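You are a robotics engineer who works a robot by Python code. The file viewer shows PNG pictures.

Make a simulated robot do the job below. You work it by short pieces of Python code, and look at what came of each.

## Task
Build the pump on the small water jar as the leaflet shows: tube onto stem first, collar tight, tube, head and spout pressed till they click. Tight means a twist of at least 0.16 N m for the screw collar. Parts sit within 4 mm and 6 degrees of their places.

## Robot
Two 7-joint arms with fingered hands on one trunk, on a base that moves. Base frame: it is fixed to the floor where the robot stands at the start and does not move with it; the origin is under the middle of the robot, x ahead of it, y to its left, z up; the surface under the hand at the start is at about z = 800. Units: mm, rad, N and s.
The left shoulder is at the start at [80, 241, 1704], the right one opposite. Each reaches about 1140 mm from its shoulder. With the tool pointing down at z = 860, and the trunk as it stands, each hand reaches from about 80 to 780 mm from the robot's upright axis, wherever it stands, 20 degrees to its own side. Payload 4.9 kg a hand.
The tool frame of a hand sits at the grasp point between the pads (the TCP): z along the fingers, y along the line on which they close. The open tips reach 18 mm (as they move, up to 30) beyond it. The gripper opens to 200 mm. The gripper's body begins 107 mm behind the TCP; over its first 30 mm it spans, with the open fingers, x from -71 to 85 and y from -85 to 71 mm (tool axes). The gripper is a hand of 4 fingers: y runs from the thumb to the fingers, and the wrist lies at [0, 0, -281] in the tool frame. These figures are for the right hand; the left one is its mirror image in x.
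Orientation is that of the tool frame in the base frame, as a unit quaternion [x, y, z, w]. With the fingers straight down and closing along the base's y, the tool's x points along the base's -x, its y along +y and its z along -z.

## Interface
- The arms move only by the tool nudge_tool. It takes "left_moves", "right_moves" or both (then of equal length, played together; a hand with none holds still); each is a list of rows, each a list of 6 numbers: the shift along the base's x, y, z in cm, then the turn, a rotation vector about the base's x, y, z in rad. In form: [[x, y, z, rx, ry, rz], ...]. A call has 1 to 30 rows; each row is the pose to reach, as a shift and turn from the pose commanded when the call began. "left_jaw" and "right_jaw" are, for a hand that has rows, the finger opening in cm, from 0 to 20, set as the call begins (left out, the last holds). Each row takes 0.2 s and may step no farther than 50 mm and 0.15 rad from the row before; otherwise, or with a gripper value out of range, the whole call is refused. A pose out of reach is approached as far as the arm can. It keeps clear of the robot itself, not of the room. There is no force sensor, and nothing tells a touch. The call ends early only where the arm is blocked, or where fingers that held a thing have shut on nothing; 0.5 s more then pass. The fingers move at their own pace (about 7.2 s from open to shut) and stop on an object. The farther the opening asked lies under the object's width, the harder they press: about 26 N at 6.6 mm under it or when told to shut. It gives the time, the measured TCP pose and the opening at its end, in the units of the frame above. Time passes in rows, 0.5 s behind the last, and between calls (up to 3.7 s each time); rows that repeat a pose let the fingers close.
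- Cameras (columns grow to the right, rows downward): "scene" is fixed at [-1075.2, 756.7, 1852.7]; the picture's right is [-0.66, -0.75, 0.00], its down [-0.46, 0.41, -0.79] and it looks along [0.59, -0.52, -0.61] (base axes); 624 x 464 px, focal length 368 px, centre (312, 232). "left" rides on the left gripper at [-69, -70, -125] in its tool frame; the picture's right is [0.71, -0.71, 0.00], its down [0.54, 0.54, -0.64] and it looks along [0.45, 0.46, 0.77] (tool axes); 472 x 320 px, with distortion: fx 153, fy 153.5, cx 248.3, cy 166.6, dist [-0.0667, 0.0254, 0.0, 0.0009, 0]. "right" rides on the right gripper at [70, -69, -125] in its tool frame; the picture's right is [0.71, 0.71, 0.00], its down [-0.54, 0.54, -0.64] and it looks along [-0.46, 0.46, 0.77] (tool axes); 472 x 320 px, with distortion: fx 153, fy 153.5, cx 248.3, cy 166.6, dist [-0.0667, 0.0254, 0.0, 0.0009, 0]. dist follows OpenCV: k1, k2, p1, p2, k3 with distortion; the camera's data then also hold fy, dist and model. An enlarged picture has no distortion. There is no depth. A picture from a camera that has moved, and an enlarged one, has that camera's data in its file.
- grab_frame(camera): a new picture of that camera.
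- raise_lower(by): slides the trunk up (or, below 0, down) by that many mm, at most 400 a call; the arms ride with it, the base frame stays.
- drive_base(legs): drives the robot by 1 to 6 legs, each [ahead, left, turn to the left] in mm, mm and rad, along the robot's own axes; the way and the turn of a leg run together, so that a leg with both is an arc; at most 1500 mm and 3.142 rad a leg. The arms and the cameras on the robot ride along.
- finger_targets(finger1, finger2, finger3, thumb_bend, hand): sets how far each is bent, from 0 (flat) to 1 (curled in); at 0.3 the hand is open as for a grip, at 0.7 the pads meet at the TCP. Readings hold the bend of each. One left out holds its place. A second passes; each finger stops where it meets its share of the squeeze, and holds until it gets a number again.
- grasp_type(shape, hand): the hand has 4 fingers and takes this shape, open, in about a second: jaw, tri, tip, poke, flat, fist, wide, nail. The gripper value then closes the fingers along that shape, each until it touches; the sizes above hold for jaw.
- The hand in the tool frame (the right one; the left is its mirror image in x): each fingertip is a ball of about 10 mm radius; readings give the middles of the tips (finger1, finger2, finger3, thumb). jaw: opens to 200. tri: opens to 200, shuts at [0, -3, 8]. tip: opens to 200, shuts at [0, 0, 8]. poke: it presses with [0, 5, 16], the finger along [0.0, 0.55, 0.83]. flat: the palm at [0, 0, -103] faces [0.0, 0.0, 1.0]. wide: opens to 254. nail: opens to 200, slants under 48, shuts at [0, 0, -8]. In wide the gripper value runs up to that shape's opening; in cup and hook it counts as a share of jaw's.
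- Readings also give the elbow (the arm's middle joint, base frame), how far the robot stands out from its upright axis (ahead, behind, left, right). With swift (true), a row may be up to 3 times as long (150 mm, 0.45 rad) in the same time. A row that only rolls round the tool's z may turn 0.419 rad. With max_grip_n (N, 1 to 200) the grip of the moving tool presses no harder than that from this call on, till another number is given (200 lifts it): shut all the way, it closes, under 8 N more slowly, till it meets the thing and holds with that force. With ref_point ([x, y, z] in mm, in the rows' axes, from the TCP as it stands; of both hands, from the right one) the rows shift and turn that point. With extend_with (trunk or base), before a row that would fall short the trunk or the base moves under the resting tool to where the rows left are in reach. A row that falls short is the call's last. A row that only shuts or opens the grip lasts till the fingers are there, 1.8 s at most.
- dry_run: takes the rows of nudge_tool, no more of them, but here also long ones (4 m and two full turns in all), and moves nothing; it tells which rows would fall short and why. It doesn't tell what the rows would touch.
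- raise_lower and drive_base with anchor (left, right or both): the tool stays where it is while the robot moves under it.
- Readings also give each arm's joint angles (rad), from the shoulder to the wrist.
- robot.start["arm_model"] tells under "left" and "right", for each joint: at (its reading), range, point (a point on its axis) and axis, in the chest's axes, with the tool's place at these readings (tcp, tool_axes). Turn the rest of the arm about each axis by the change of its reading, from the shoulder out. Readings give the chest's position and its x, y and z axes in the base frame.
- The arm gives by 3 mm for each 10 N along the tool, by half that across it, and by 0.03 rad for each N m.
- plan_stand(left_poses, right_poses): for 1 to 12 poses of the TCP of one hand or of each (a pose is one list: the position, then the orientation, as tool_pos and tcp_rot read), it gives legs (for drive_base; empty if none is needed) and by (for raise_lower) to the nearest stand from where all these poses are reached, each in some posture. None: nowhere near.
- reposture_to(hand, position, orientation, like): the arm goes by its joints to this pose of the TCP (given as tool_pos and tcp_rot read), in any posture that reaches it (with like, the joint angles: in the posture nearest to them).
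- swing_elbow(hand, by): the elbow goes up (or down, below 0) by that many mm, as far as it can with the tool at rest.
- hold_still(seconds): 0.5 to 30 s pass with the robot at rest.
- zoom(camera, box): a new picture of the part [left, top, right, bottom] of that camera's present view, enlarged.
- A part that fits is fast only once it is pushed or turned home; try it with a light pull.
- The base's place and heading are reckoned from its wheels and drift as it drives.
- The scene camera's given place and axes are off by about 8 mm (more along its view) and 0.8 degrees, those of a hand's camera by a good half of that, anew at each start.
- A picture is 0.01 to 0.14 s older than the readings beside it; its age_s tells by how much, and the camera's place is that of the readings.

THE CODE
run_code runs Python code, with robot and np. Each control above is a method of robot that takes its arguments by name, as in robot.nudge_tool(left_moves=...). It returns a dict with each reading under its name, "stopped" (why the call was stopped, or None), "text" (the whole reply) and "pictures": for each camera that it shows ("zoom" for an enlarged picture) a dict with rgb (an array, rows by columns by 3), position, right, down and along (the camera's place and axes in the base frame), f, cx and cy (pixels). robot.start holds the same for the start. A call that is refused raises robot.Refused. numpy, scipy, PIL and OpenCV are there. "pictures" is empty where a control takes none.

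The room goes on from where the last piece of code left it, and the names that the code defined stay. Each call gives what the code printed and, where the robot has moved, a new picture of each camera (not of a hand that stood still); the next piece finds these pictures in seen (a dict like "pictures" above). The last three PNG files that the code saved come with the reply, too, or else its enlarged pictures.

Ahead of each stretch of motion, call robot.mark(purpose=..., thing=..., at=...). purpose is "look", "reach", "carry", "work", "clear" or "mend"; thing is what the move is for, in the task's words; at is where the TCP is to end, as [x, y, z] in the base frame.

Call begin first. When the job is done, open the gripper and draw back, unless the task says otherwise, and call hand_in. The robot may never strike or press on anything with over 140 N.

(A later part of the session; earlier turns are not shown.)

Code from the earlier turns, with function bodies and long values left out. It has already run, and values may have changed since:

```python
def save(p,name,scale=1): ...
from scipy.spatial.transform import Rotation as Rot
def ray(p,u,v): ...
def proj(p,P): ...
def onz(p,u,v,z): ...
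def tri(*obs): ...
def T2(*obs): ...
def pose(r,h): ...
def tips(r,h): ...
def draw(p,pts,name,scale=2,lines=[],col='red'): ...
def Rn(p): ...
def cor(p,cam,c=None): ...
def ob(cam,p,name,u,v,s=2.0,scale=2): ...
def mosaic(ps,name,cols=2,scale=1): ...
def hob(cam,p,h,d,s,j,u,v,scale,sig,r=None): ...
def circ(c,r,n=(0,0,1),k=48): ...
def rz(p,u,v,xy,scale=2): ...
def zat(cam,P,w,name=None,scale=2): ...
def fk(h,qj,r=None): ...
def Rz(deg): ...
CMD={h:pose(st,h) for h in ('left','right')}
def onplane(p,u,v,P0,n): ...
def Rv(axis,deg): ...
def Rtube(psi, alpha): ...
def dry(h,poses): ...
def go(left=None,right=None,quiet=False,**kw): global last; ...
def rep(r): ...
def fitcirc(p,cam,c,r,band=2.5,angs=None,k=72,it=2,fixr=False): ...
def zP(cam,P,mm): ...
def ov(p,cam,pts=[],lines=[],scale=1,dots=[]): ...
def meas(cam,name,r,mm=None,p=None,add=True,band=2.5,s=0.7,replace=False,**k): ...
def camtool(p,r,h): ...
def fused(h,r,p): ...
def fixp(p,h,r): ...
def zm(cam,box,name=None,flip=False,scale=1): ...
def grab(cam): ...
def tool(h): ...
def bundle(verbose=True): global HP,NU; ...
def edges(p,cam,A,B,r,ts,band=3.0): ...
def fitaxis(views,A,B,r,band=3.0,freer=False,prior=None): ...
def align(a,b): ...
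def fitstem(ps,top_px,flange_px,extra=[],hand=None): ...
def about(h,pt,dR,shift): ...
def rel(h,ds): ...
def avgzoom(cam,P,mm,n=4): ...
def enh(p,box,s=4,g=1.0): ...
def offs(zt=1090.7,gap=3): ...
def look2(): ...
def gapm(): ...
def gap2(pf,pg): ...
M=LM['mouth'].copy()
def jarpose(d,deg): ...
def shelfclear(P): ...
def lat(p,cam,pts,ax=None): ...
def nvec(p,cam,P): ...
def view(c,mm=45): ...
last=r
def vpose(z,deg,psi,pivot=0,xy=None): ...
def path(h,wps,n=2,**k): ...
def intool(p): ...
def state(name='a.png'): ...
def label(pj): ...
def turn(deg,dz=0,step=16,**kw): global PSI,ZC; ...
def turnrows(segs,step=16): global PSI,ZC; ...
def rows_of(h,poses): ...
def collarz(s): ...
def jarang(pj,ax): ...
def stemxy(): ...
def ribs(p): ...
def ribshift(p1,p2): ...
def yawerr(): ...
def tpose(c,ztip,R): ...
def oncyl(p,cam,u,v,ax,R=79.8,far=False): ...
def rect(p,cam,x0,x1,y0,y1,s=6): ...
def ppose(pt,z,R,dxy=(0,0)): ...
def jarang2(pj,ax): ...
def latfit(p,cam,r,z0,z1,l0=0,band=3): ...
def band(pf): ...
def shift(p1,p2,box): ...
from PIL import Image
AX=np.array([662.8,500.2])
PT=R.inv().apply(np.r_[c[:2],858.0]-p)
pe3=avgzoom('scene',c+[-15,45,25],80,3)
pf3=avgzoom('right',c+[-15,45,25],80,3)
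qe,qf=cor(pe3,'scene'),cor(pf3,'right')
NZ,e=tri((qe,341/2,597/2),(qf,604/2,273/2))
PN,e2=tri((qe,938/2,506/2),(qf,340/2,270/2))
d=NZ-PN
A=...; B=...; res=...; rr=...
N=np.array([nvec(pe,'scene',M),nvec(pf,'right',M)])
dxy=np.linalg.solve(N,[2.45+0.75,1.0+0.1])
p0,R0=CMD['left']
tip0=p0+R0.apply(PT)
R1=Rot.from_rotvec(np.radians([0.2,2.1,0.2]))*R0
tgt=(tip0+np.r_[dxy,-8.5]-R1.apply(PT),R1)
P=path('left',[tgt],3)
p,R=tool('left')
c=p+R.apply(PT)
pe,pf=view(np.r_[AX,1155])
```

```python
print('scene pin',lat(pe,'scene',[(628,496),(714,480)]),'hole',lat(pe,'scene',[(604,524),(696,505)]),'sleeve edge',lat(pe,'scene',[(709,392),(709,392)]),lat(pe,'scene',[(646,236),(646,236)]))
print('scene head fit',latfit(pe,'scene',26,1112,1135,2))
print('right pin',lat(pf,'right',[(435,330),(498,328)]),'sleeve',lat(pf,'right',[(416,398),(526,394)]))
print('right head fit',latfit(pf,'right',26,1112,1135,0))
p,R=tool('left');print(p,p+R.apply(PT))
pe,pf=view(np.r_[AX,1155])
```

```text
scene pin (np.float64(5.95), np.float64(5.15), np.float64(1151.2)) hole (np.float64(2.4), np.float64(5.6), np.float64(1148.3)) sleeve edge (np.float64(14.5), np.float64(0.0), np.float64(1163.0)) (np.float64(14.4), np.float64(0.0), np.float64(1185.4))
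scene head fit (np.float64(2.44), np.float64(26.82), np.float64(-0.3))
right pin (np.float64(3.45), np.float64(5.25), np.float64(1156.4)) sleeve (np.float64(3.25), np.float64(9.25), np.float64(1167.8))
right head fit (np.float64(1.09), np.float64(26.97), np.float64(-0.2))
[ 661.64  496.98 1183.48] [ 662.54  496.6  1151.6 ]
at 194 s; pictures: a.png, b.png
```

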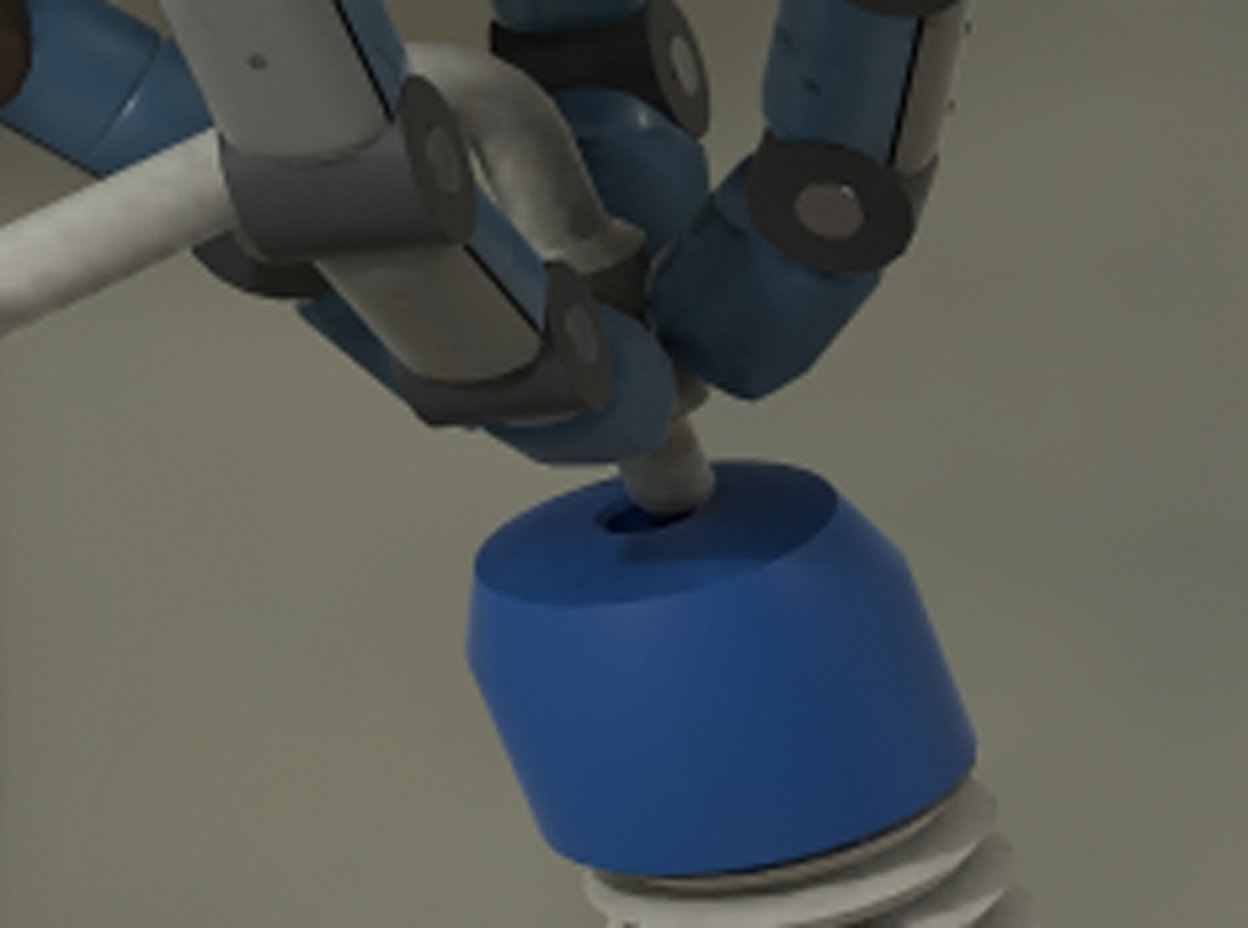

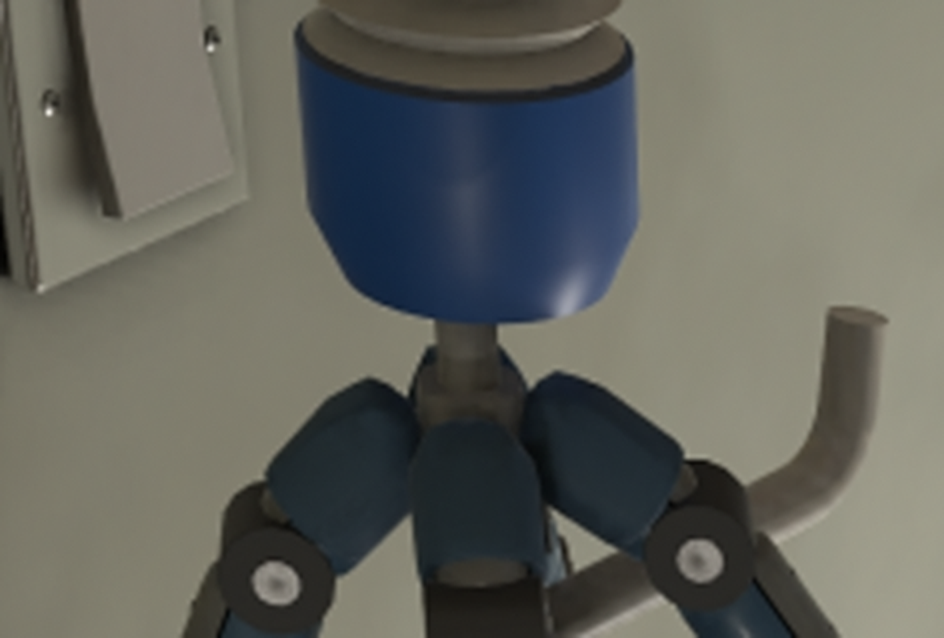

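```python
dxy=np.linalg.solve(N,[2.42-5.7,1.09-3.4]);print(dxy)
robot.mark(purpose='carry',thing='spout',at=[float(x) for x in CMD['left'][0]+np.r_[dxy,-1.5]])
r=go(left=rel('left',[np.r_[dxy*0.7,-0.3],np.r_[dxy*0.97,-1.5]]))
p,R=tool('left');c=p+R.apply(PT);print(c)
pe,pf=view(np.r_[AX,1155])
```

```text
[-0.79  3.42]
left [ 660.   499.9 1182.6] err [-1.58 -2.    1.62] [-0.12  0.2  -0.07] open 15.0 [[-16.7, 0.7, 7.2], [0.4, 15.0, 6.6], [15.1, -0.4, 7.2], [0.3, -16.2, 7.1]] q [1.283, 1.471, -1.637, 1.723, 1.482, -1.424, -1.602]
right [322.4 -60.2 964.4] err [-0.6 -1.2 -0.6] [-0.25 -0.04 -0.12] open 59.8 [[40.7, 0.0, 7.6], [-0.4, 39.1, 7.4], [-39.8, -0.3, 7.6], [0.5, -40.9, 7.7]] q [-1.124, -0.817, 0.421, 1.775, 2.55, -0.841, 3.009]
t 194.9 chest [3.3, 1.0, 1535.5] [-3.9, -4.7, 0.0]
[ 661.08  499.41 1150.06]
at 195 s; pictures: scene, left, a.png, b.png
```

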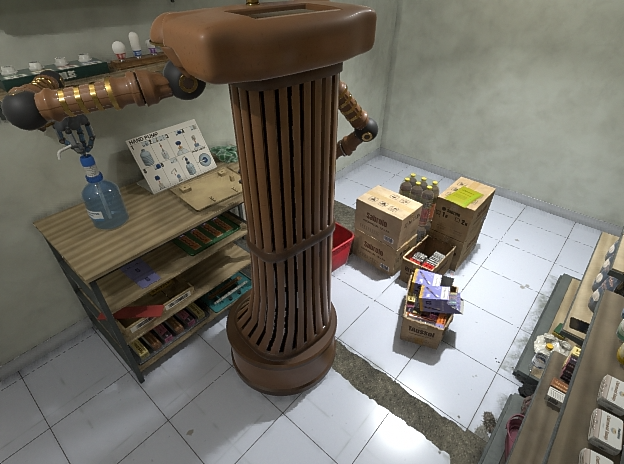

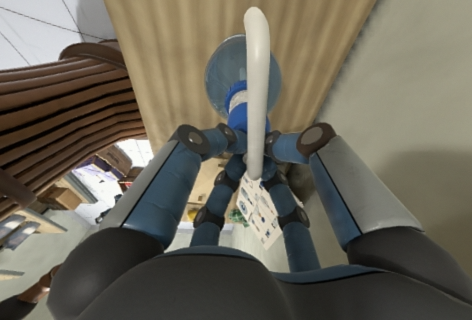

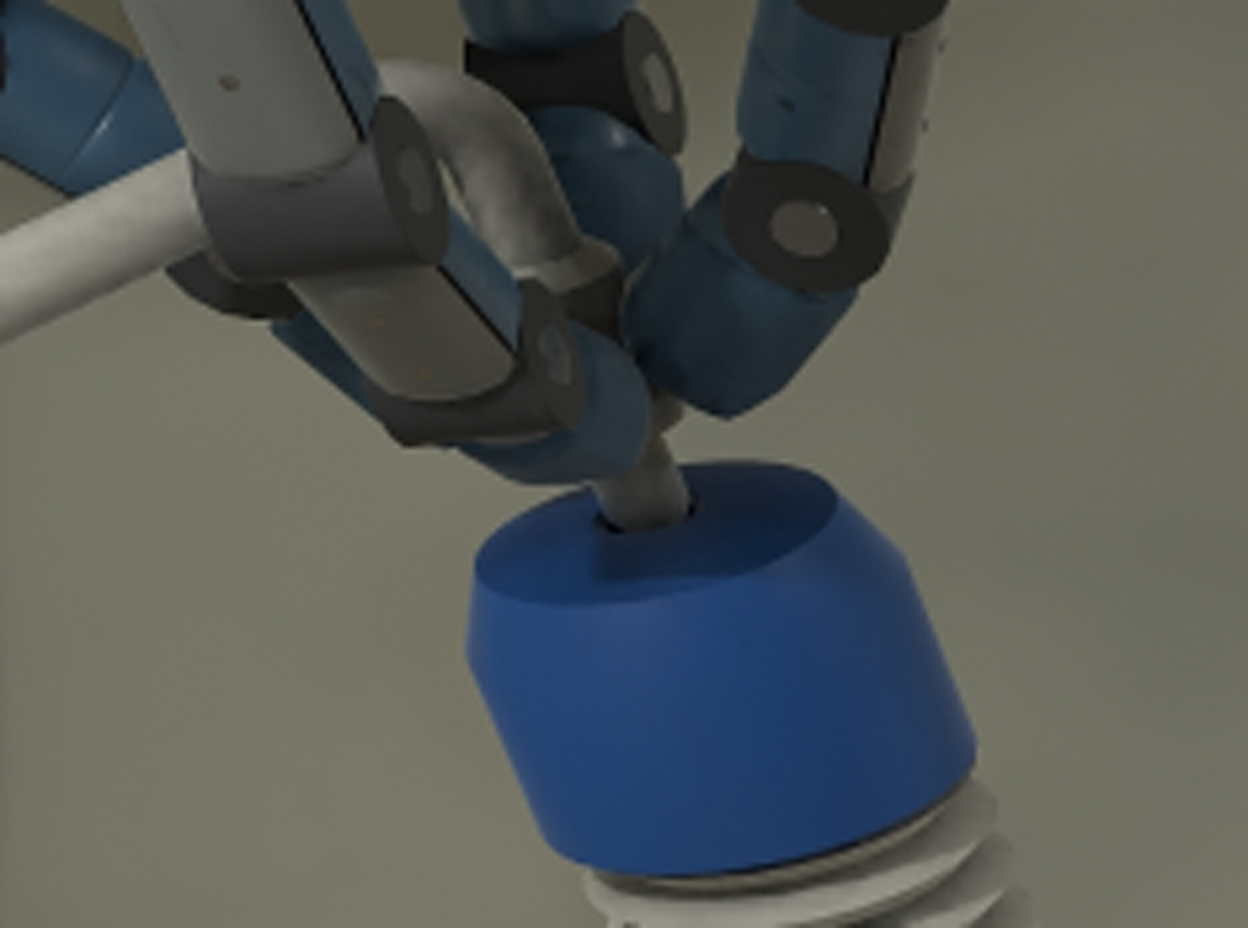

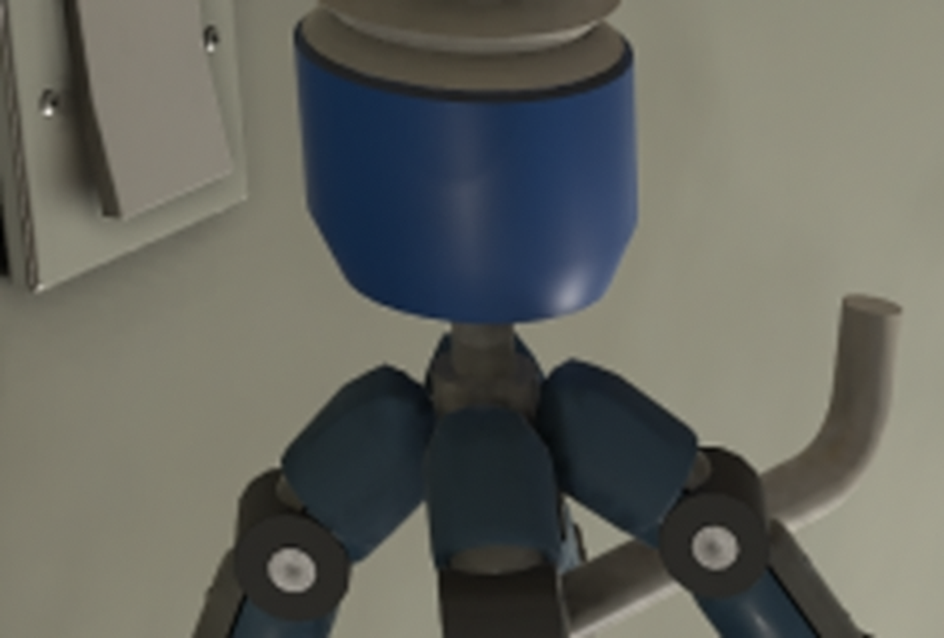

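```python
Z0=CMD['left'][0].copy()
robot.mark(purpose='work',thing='spout',at=[float(x) for x in Z0+[0,0,-13]])
r=go(left=rel('left',[(0.2,0,-2),(0.2,0,-5),(0.2,0,-8),(0.2,0,-11),(0.2,0,-14),(0.2,0,-17),(0.2,0,-19)]))
p,R=tool('left');c=p+R.apply(PT);print(c,p-CMD['left'][0])
pe,pf=view(np.r_[AX,1155])
```

```text
left [ 659.5  499.3 1167.6] err [-2.28 -2.6   5.62] [ 0.19  0.01 -0.05] open 15.1 [[-14.3, 0.3, 7.3], [0.4, 15.0, 6.6], [15.1, -0.4, 7.2], [0.3, -16.2, 7.1]] q [1.283, 1.454, -1.651, 1.719, 1.456, -1.412, -1.602]
right [322.  -60.9 964.5] err [-1.  -1.9 -0.5] [-0.17 -0.01 -0.07] open 59.8 [[40.7, 0.0, 7.6], [-0.4, 39.1, 7.4], [-39.8, -0.3, 7.6], [0.5, -40.9, 7.7]] q [-1.126, -0.815, 0.421, 1.773, 2.55, -0.841, 3.011]
t 196.8 chest [2.4, -1.0, 1535.0] [-3.9, -4.7, 0.0]
[ 660.74  499.84 1136.53] [-1.99 -1.8   6.43]
at 197 s; pictures: scene, left, a.png, b.png
```

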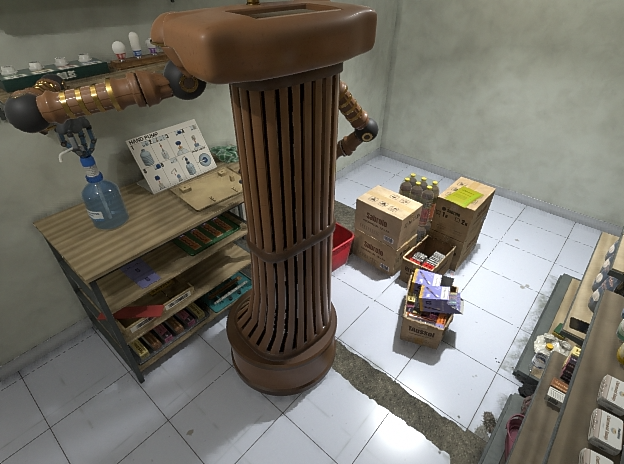

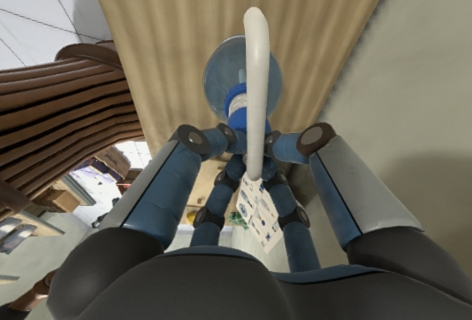

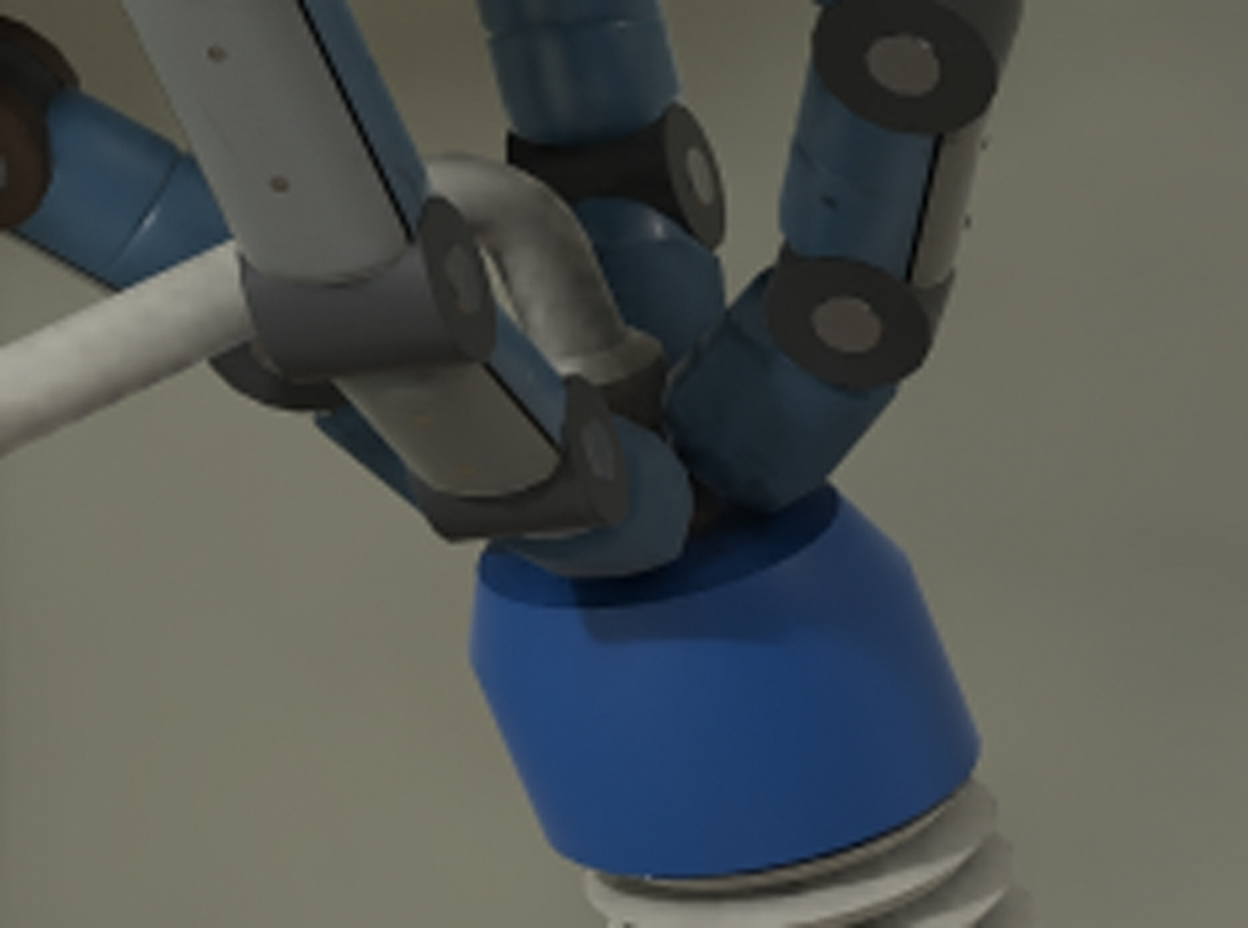

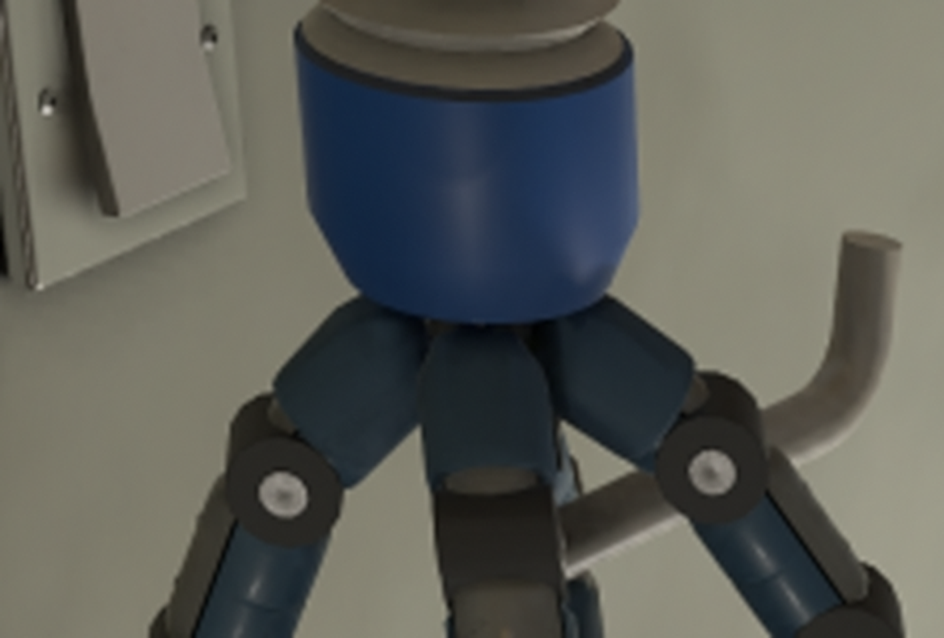

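```python
print('sleeve top edge',lat(pe,'scene',[(662,348),(662,348)]),'-> bottom z',lat(pe,'scene',[(662,348),(662,348)])[2]-22.4)
pe_seat,pf_seat=pe,pf
pw_seat=avgzoom('scene',np.r_[AX,1150]+[-15,40,0],90,3)
robot.mark(purpose='work',thing='spout',at=[float(x) for x in CMD['left'][0]+[0,0,10]])
r=go(left=rel('left',[(0,0,-2.5),(0,0,-2.5),(0,0,2),(0,0,6),(0,0,9.5)]))
p,R=tool('left');c=p+R.apply(PT);print(c,p-CMD['left'][0])
pe,pf=view(np.r_[AX,1155])
```

```text
sleeve top edge (np.float64(11.2), np.float64(0.0), np.float64(1170.1)) -> bottom z 1147.6999999999998
left [ 660.2  500.3 1171.1] err [-1.58 -1.6  -0.38] [-0.23  0.23 -0.08] open 15.2 [[-14.3, 0.3, 7.3], [0.4, 15.0, 6.6], [15.1, -0.4, 7.2], [0.3, -16.2, 7.1]] q [1.283, 1.468, -1.653, 1.719, 1.473, -1.41, -1.602]
right [323.  -59.4 964.8] err [ 0.  -0.4 -0.2] [-0.3   0.15 -0.15] open 59.8 [[40.7, 0.0, 7.6], [-0.4, 39.1, 7.4], [-39.8, -0.3, 7.6], [0.5, -40.9, 7.7]] q [-1.124, -0.819, 0.419, 1.778, 2.55, -0.84, 3.011]
t 198.3 chest [2.9, 3.2, 1533.6] [-3.9, -4.7, 0.0]
[ 660.96  500.03 1140.2 ] [-1.69 -1.44  0.6 ]
at 200 s; pictures: scene, left, a.png, b.png
```

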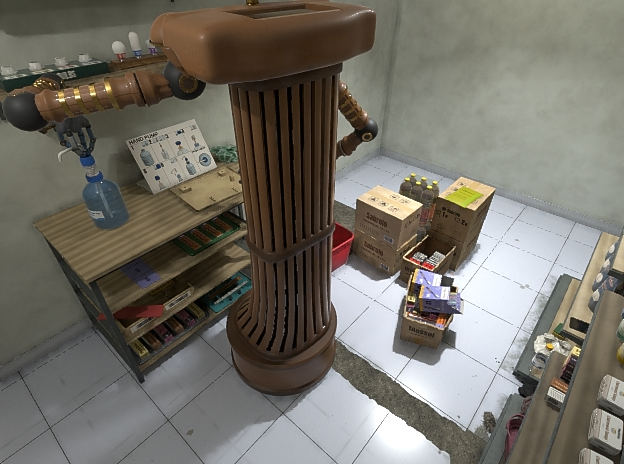

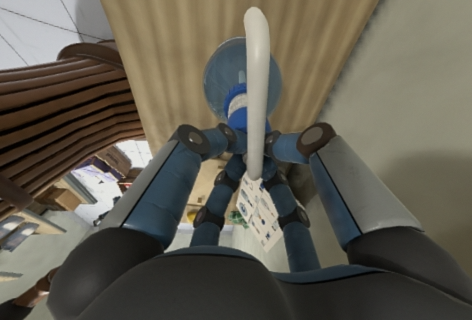

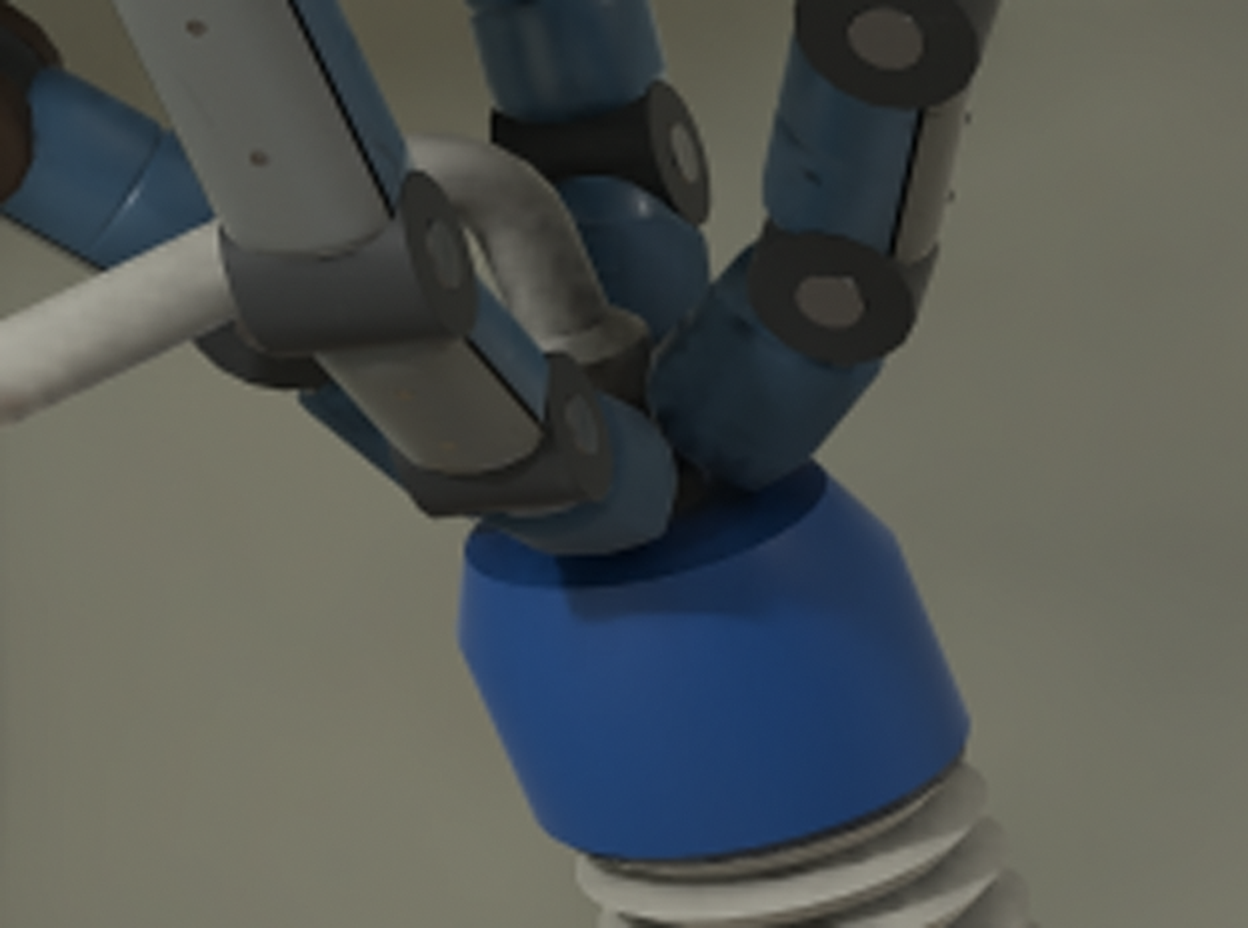

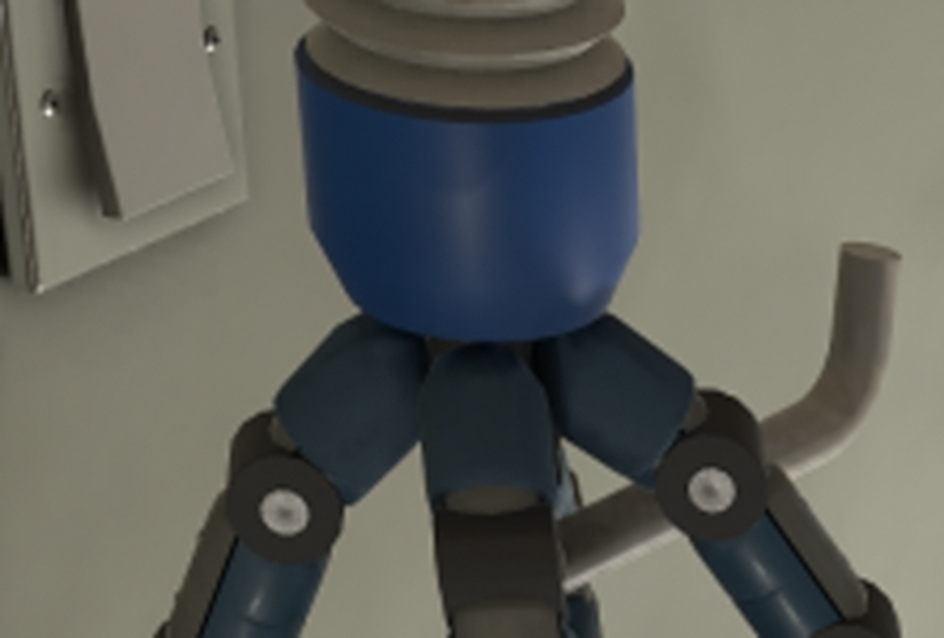

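```python
print(shift(pe_seat,pe,[420,270,510,420]))
robot.mark(purpose='work',thing='spout',at=[float(x) for x in CMD['left'][0]+[0,0,-3.5]])
r=go(left=rel('left',[(0,0,-2),(0,0,-3.5)]))
pe,pf=view(np.r_[AX,1155]);print(shift(pe_seat,pe,[420,270,510,420]))
print(jarang2(avgzoom('scene',[662,502,900],100,3),AX))
p0,R0=CMD['left'];PV=np.array([0,0,8.]);v0=p0+R0.apply(PV)
sd=np.array([np.cos(np.radians(108)),np.sin(np.radians(108)),0])
def lp(d,deg):
    R=Rv(sd,-deg)*R0;return (v0+d-R.apply(PV),R)
W=[lp(np.array([1,0,25]),4),lp(np.array([0,0,66]),11),lp(np.array([-40,-8,84]),14),lp(np.array([-150,-70,85]),12)]
PO=path('left',W,14);print(len(PO),shelfclear(PO),dry('left',PO))
for p,R in PO: print(p.round(0),(p+R.apply([0,0,-281])).round(0),round(min((p+R.apply(t))[2] for t in ([35,0,8],[-35,0,8],[0,35,8],[0,-35,8]))-10))
save(pe,'a.png',2)
```

```text
(np.float64(-5.0), np.float64(-8.3))
left [ 660.3  499.7 1168.6] err [-1.48 -2.2   0.62] [-0.12  0.2  -0.07] open 15.3 [[-14.3, 0.3, 7.3], [0.4, 15.0, 6.6], [15.1, -0.4, 7.2], [0.3, -16.2, 7.1]] q [1.281, 1.463, -1.655, 1.717, 1.47, -1.408, -1.604]
right [322.2 -60.2 965.3] err [-0.8 -1.2  0.3] [-0.1  -0.06 -0.05] open 59.8 [[40.7, 0.0, 7.6], [-0.4, 39.1, 7.4], [-39.8, -0.3, 7.6], [0.5, -40.9, 7.7]] q [-1.126, -0.817, 0.421, 1.777, 2.55, -0.84, 3.011]
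t 200.9 chest [3.0, 1.5, 1533.6] [-3.9, -4.7, 0.0]
(np.float64(5.0), np.float64(-3.7))
155.5
14 [25, 31, 29, 23, 14, 32, 56, 74, 93, 113, 132, 146, 154, 157] every row is in reach
[ 662.  502. 1171.] [ 637.  517. 1451.] 1150
[ 662.  502. 1181.] [ 630.  514. 1460.] 1159
[ 662.  502. 1197.] [ 618.  510. 1474.] 1174
[ 661.  502. 1221.] [ 600.  505. 1495.] 1196
[ 658.  501. 1238.] [ 583.  499. 1509.] 1212
[ 636.  497. 1249.] [ 554.  493. 1518.] 1222
[ 613.  491. 1252.] [ 527.  486. 1519.] 1225
[ 593.  484. 1252.] [ 509.  480. 1520.] 1225
[ 573.  475. 1252.] [ 491.  471. 1521.] 1226
[ 554.  463. 1253.] [ 473.  460. 1522.] 1226
[ 535.  451. 1253.] [ 456.  448. 1522.] 1226
[ 521.  440. 1253.] [ 443.  438. 1523.] 1227
[ 513.  434. 1253.] [ 435.  431. 1523.] 1227
[ 510.  431. 1253.] [ 433.  429. 1523.] 1227
at 201 s; pictures: scene, b.png, a.png
```

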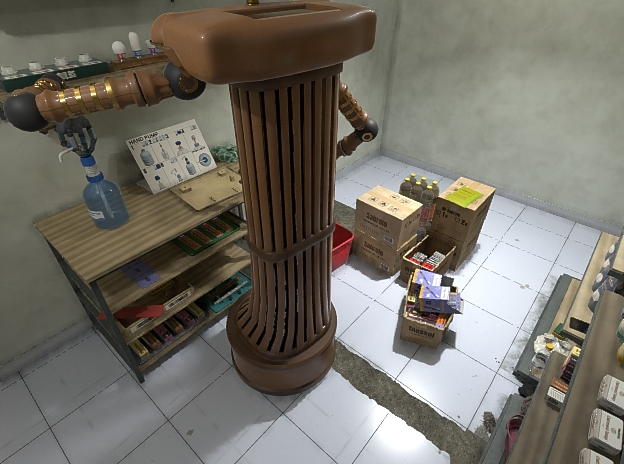

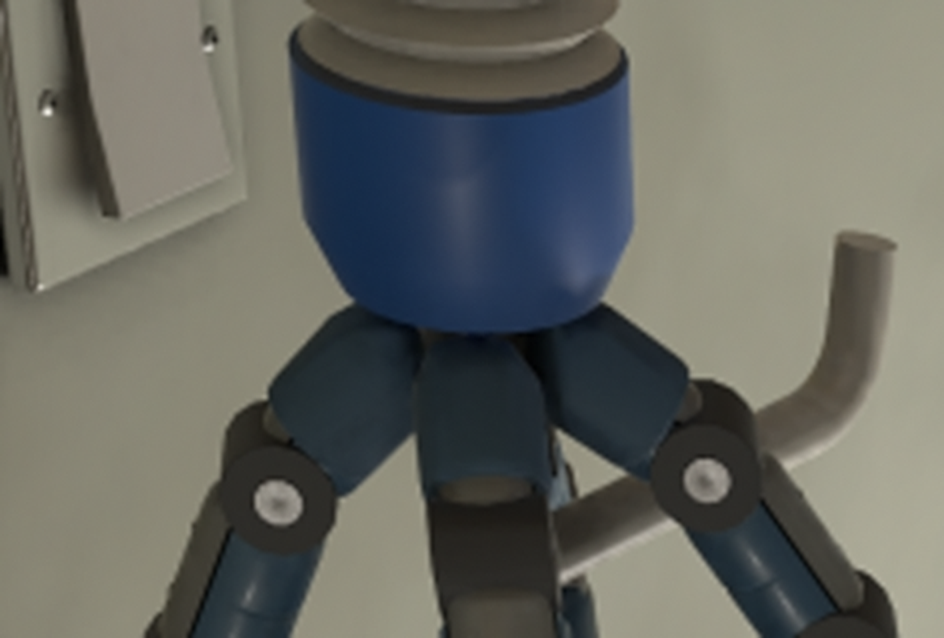

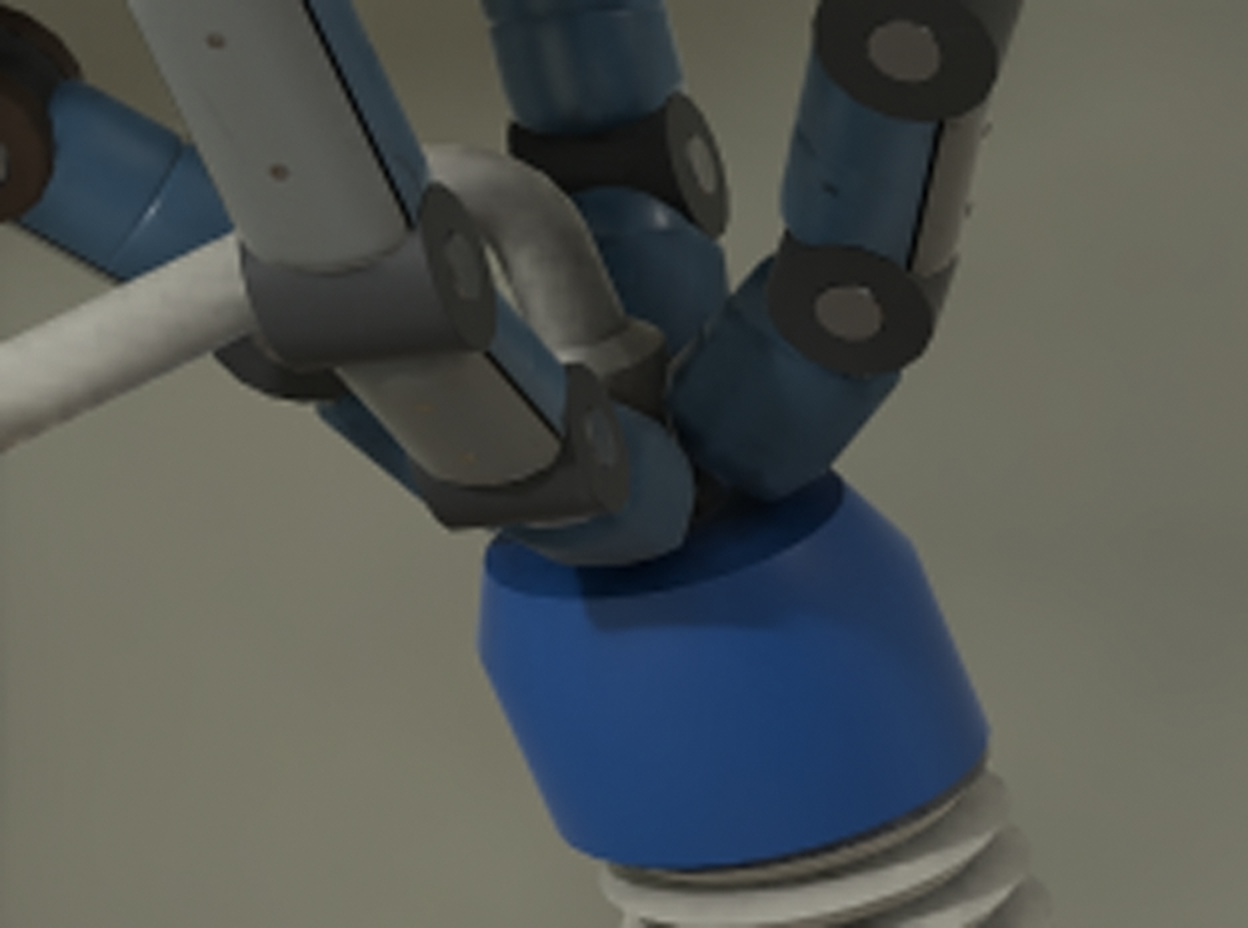

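```python
pj=avgzoom('scene',[662,502,900],110,3);pk=avgzoom('right',[662,502,930],150,3)
for z0,z1,rr in ((1112,1135,26.8),(1030,1048,34)):
    print(z0,latfit(pe if z0>1100 else avgzoom('scene',[662,502,1040],60,3),'scene',rr,z0,z1,3),latfit(pf if z0>1100 else avgzoom('right',[662,502,1040],60,3),'right',rr,z0,z1,2))
print('tube',latfit(pj,'scene',7,840,930,5,5),latfit(pk,'right',7,840,930,3,5))
save(pj,'a.png',2);save(pk,'b.png',2)
```

```text
1112 (np.float64(4.11), np.float64(26.83), np.float64(-1.2)) (np.float64(1.4), np.float64(27.07), np.float64(-0.5))
1030 (np.float64(6.21), np.float64(33.56), np.float64(0.9)) (np.float64(1.41), np.float64(33.92), np.float64(-0.1))
tube (np.float64(8.15), np.float64(7.95), np.float64(-0.2)) (np.float64(2.57), np.float64(7.87), np.float64(-0.2))
at 201 s; pictures: a.png, b.png
```

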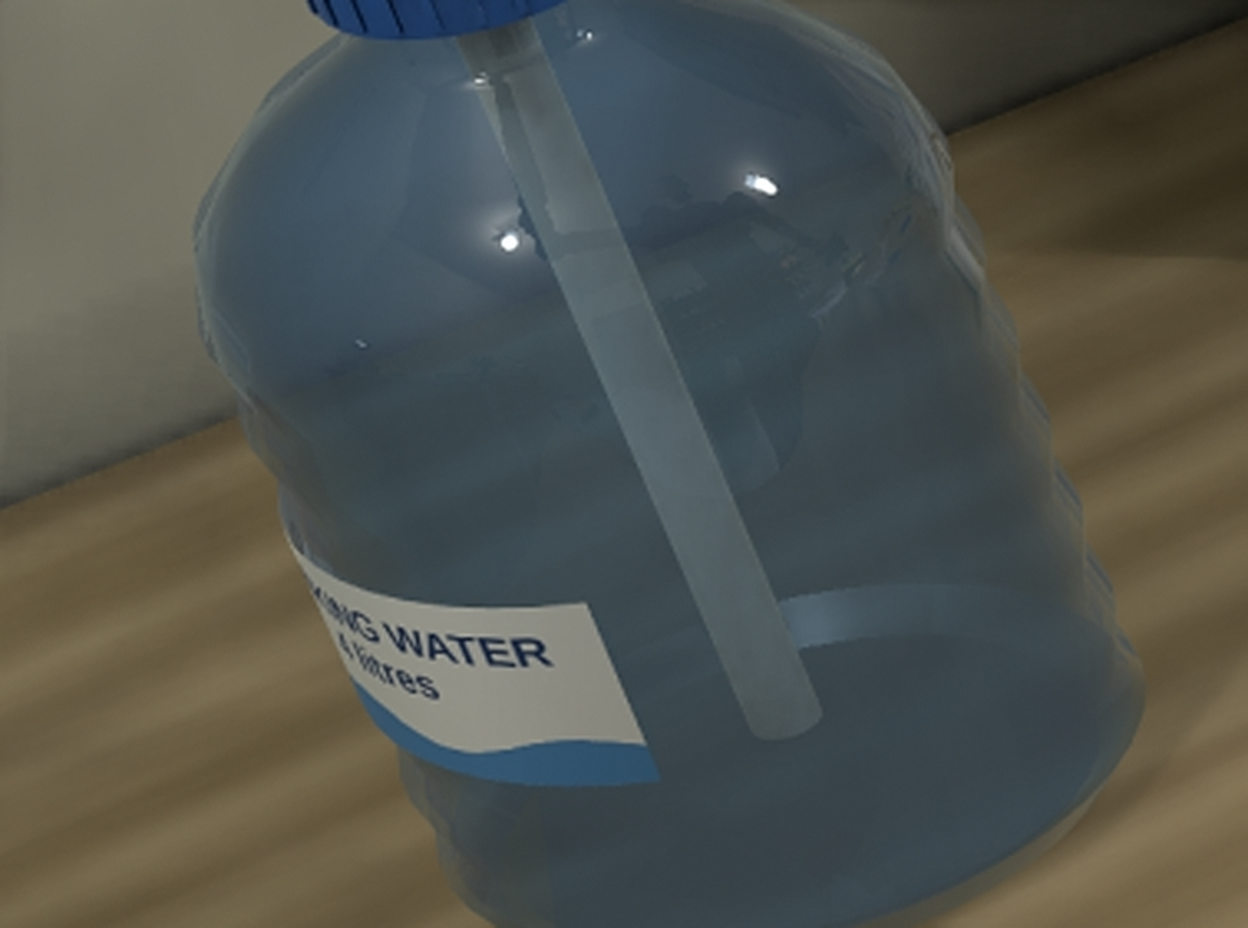

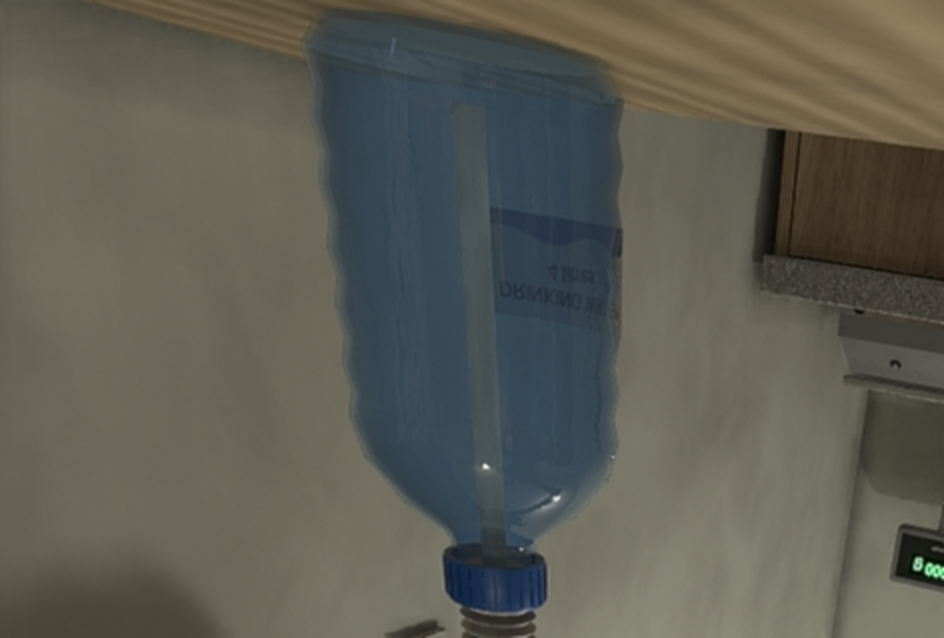

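```python
dxy=np.linalg.solve(N,[5.2,1.5]);print(dxy)
robot.mark(purpose='carry',thing='water jar',at=[float(x) for x in CMD['left'][0]+np.r_[dxy,-1]])
r=go(left=rel('left',[np.r_[dxy*.5,-.5],np.r_[dxy,-1.0]]),quiet=True)
robot.mark(purpose='clear',thing='spout',at=[float(x) for x in CMD['left'][0]])
r=go(left=rel('left',[(0,0,0)]),left_jaw=5.2)
pe,pf=view(np.r_[AX,1165])
print(latfit(pe,'scene',26.8,1118,1135,8),latfit(pf,'right',26.8,1118,1135,2))
p0,R0=CMD['left'];v0=p0+R0.apply(PV)
W=[lp(np.array([1.5,0,25]),4.5),lp(np.array([0,0,66]),14),lp(np.array([-40,-8,84]),16),lp(np.array([-160,-80,85]),14)]
PO=path('left',W,14);print(len(PO),shelfclear(PO),dry('left',PO))
for p,R in PO: print(p.round(0),(p+R.apply([0,0,-281])).round(0),[(p+R.apply(t)).round(0).tolist() for t in ([36,0,8],[-36,0,8],[0,36,8],[0,-36,8])])
g=robot.grab_frame(camera='left')['pictures']['left'];Image.fromarray(g['rgb']).resize((1416,960),Image.LANCZOS).save('l.png')
```

```text
[-1.03 -5.11]
left [ 658.6  495.8 1168.1] err [-2.15 -0.99  1.12] [-0.23  0.23 -0.08] open 52.5 [[-36.9, 0.4, 8.6], [-0.3, 36.3, 8.4], [34.8, 0.4, 8.1], [0.6, -35.9, 8.6]] q [1.279, 1.461, -1.656, 1.726, 1.466, -1.408, -1.592]
right [322.3 -59.8 965.4] err [-0.7 -0.8  0.4] [-0.2   0.06 -0.  ] open 59.8 [[40.7, 0.0, 7.6], [-0.4, 39.1, 7.4], [-39.8, -0.3, 7.6], [0.5, -40.9, 7.7]] q [-1.126, -0.819, 0.421, 1.777, 2.55, -0.84, 3.011]
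t 203.5 chest [3.4, 2.0, 1533.5] [-3.9, -4.7, 0.0]
(np.float64(7.25), np.float64(26.84), np.float64(-0.4)) (np.float64(1.69), np.float64(27.16), np.float64(-1.1))
14 [27, 35, 32, 27, 21, 38, 63, 83, 104, 125, 146, 161, 171, 174] every row is in reach
[ 661.  497. 1171.] [ 635.  511. 1450.] [[694.0, 480.0, 1167.0], [630.0, 513.0, 1159.0], [645.0, 464.0, 1163.0], [678.0, 528.0, 1163.0]]
[ 661.  497. 1182.] [ 627.  508. 1460.] [[694.0, 480.0, 1178.0], [631.0, 513.0, 1169.0], [646.0, 464.0, 1173.0], [679.0, 528.0, 1175.0]]
[ 662.  497. 1198.] [ 612.  503. 1475.] [[694.0, 480.0, 1196.0], [632.0, 513.0, 1184.0], [647.0, 464.0, 1188.0], [679.0, 528.0, 1192.0]]
[ 661.  496. 1219.] [ 592.  497. 1491.] [[694.0, 480.0, 1219.0], [632.0, 513.0, 1203.0], [646.0, 464.0, 1207.0], [679.0, 528.0, 1215.0]]
[ 658.  496. 1235.] [ 571.  491. 1502.] [[691.0, 479.0, 1237.0], [630.0, 513.0, 1217.0], [645.0, 464.0, 1221.0], [676.0, 528.0, 1233.0]]
[ 636.  492. 1247.] [ 544.  485. 1512.] [[669.0, 475.0, 1249.0], [609.0, 509.0, 1229.0], [623.0, 461.0, 1233.0], [654.0, 524.0, 1246.0]]
[ 611.  486. 1251.] [ 516.  478. 1515.] [[644.0, 469.0, 1253.0], [584.0, 503.0, 1233.0], [598.0, 454.0, 1237.0], [629.0, 518.0, 1250.0]]
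[ 589.  478. 1251.] [ 496.  470. 1516.] [[622.0, 461.0, 1254.0], [562.0, 495.0, 1233.0], [576.0, 446.0, 1237.0], [607.0, 510.0, 1250.0]]
[ 568.  467. 1251.] [ 476.  460. 1517.] [[600.0, 450.0, 1254.0], [540.0, 484.0, 1234.0], [554.0, 435.0, 1238.0], [586.0, 499.0, 1250.0]]
[ 546.  454. 1251.] [ 456.  447. 1518.] [[579.0, 437.0, 1254.0], [518.0, 471.0, 1234.0], [533.0, 422.0, 1238.0], [564.0, 486.0, 1250.0]]
[ 526.  439. 1252.] [ 437.  433. 1518.] [[559.0, 422.0, 1254.0], [498.0, 456.0, 1234.0], [512.0, 407.0, 1238.0], [544.0, 471.0, 1250.0]]
[ 511.  427. 1252.] [ 423.  421. 1519.] [[544.0, 410.0, 1254.0], [483.0, 444.0, 1234.0], [497.0, 395.0, 1238.0], [529.0, 459.0, 1250.0]]
[ 502.  419. 1252.] [ 415.  414. 1519.] [[535.0, 402.0, 1254.0], [474.0, 436.0, 1235.0], [489.0, 387.0, 1238.0], [520.0, 451.0, 1250.0]]
[ 499.  416. 1252.] [ 413.  411. 1519.] [[532.0, 400.0, 1254.0], [471.0, 433.0, 1235.0], [486.0, 385.0, 1238.0], [517.0, 448.0, 1250.0]]
at 204 s; pictures: scene, left, a.png, b.png, l.png
```

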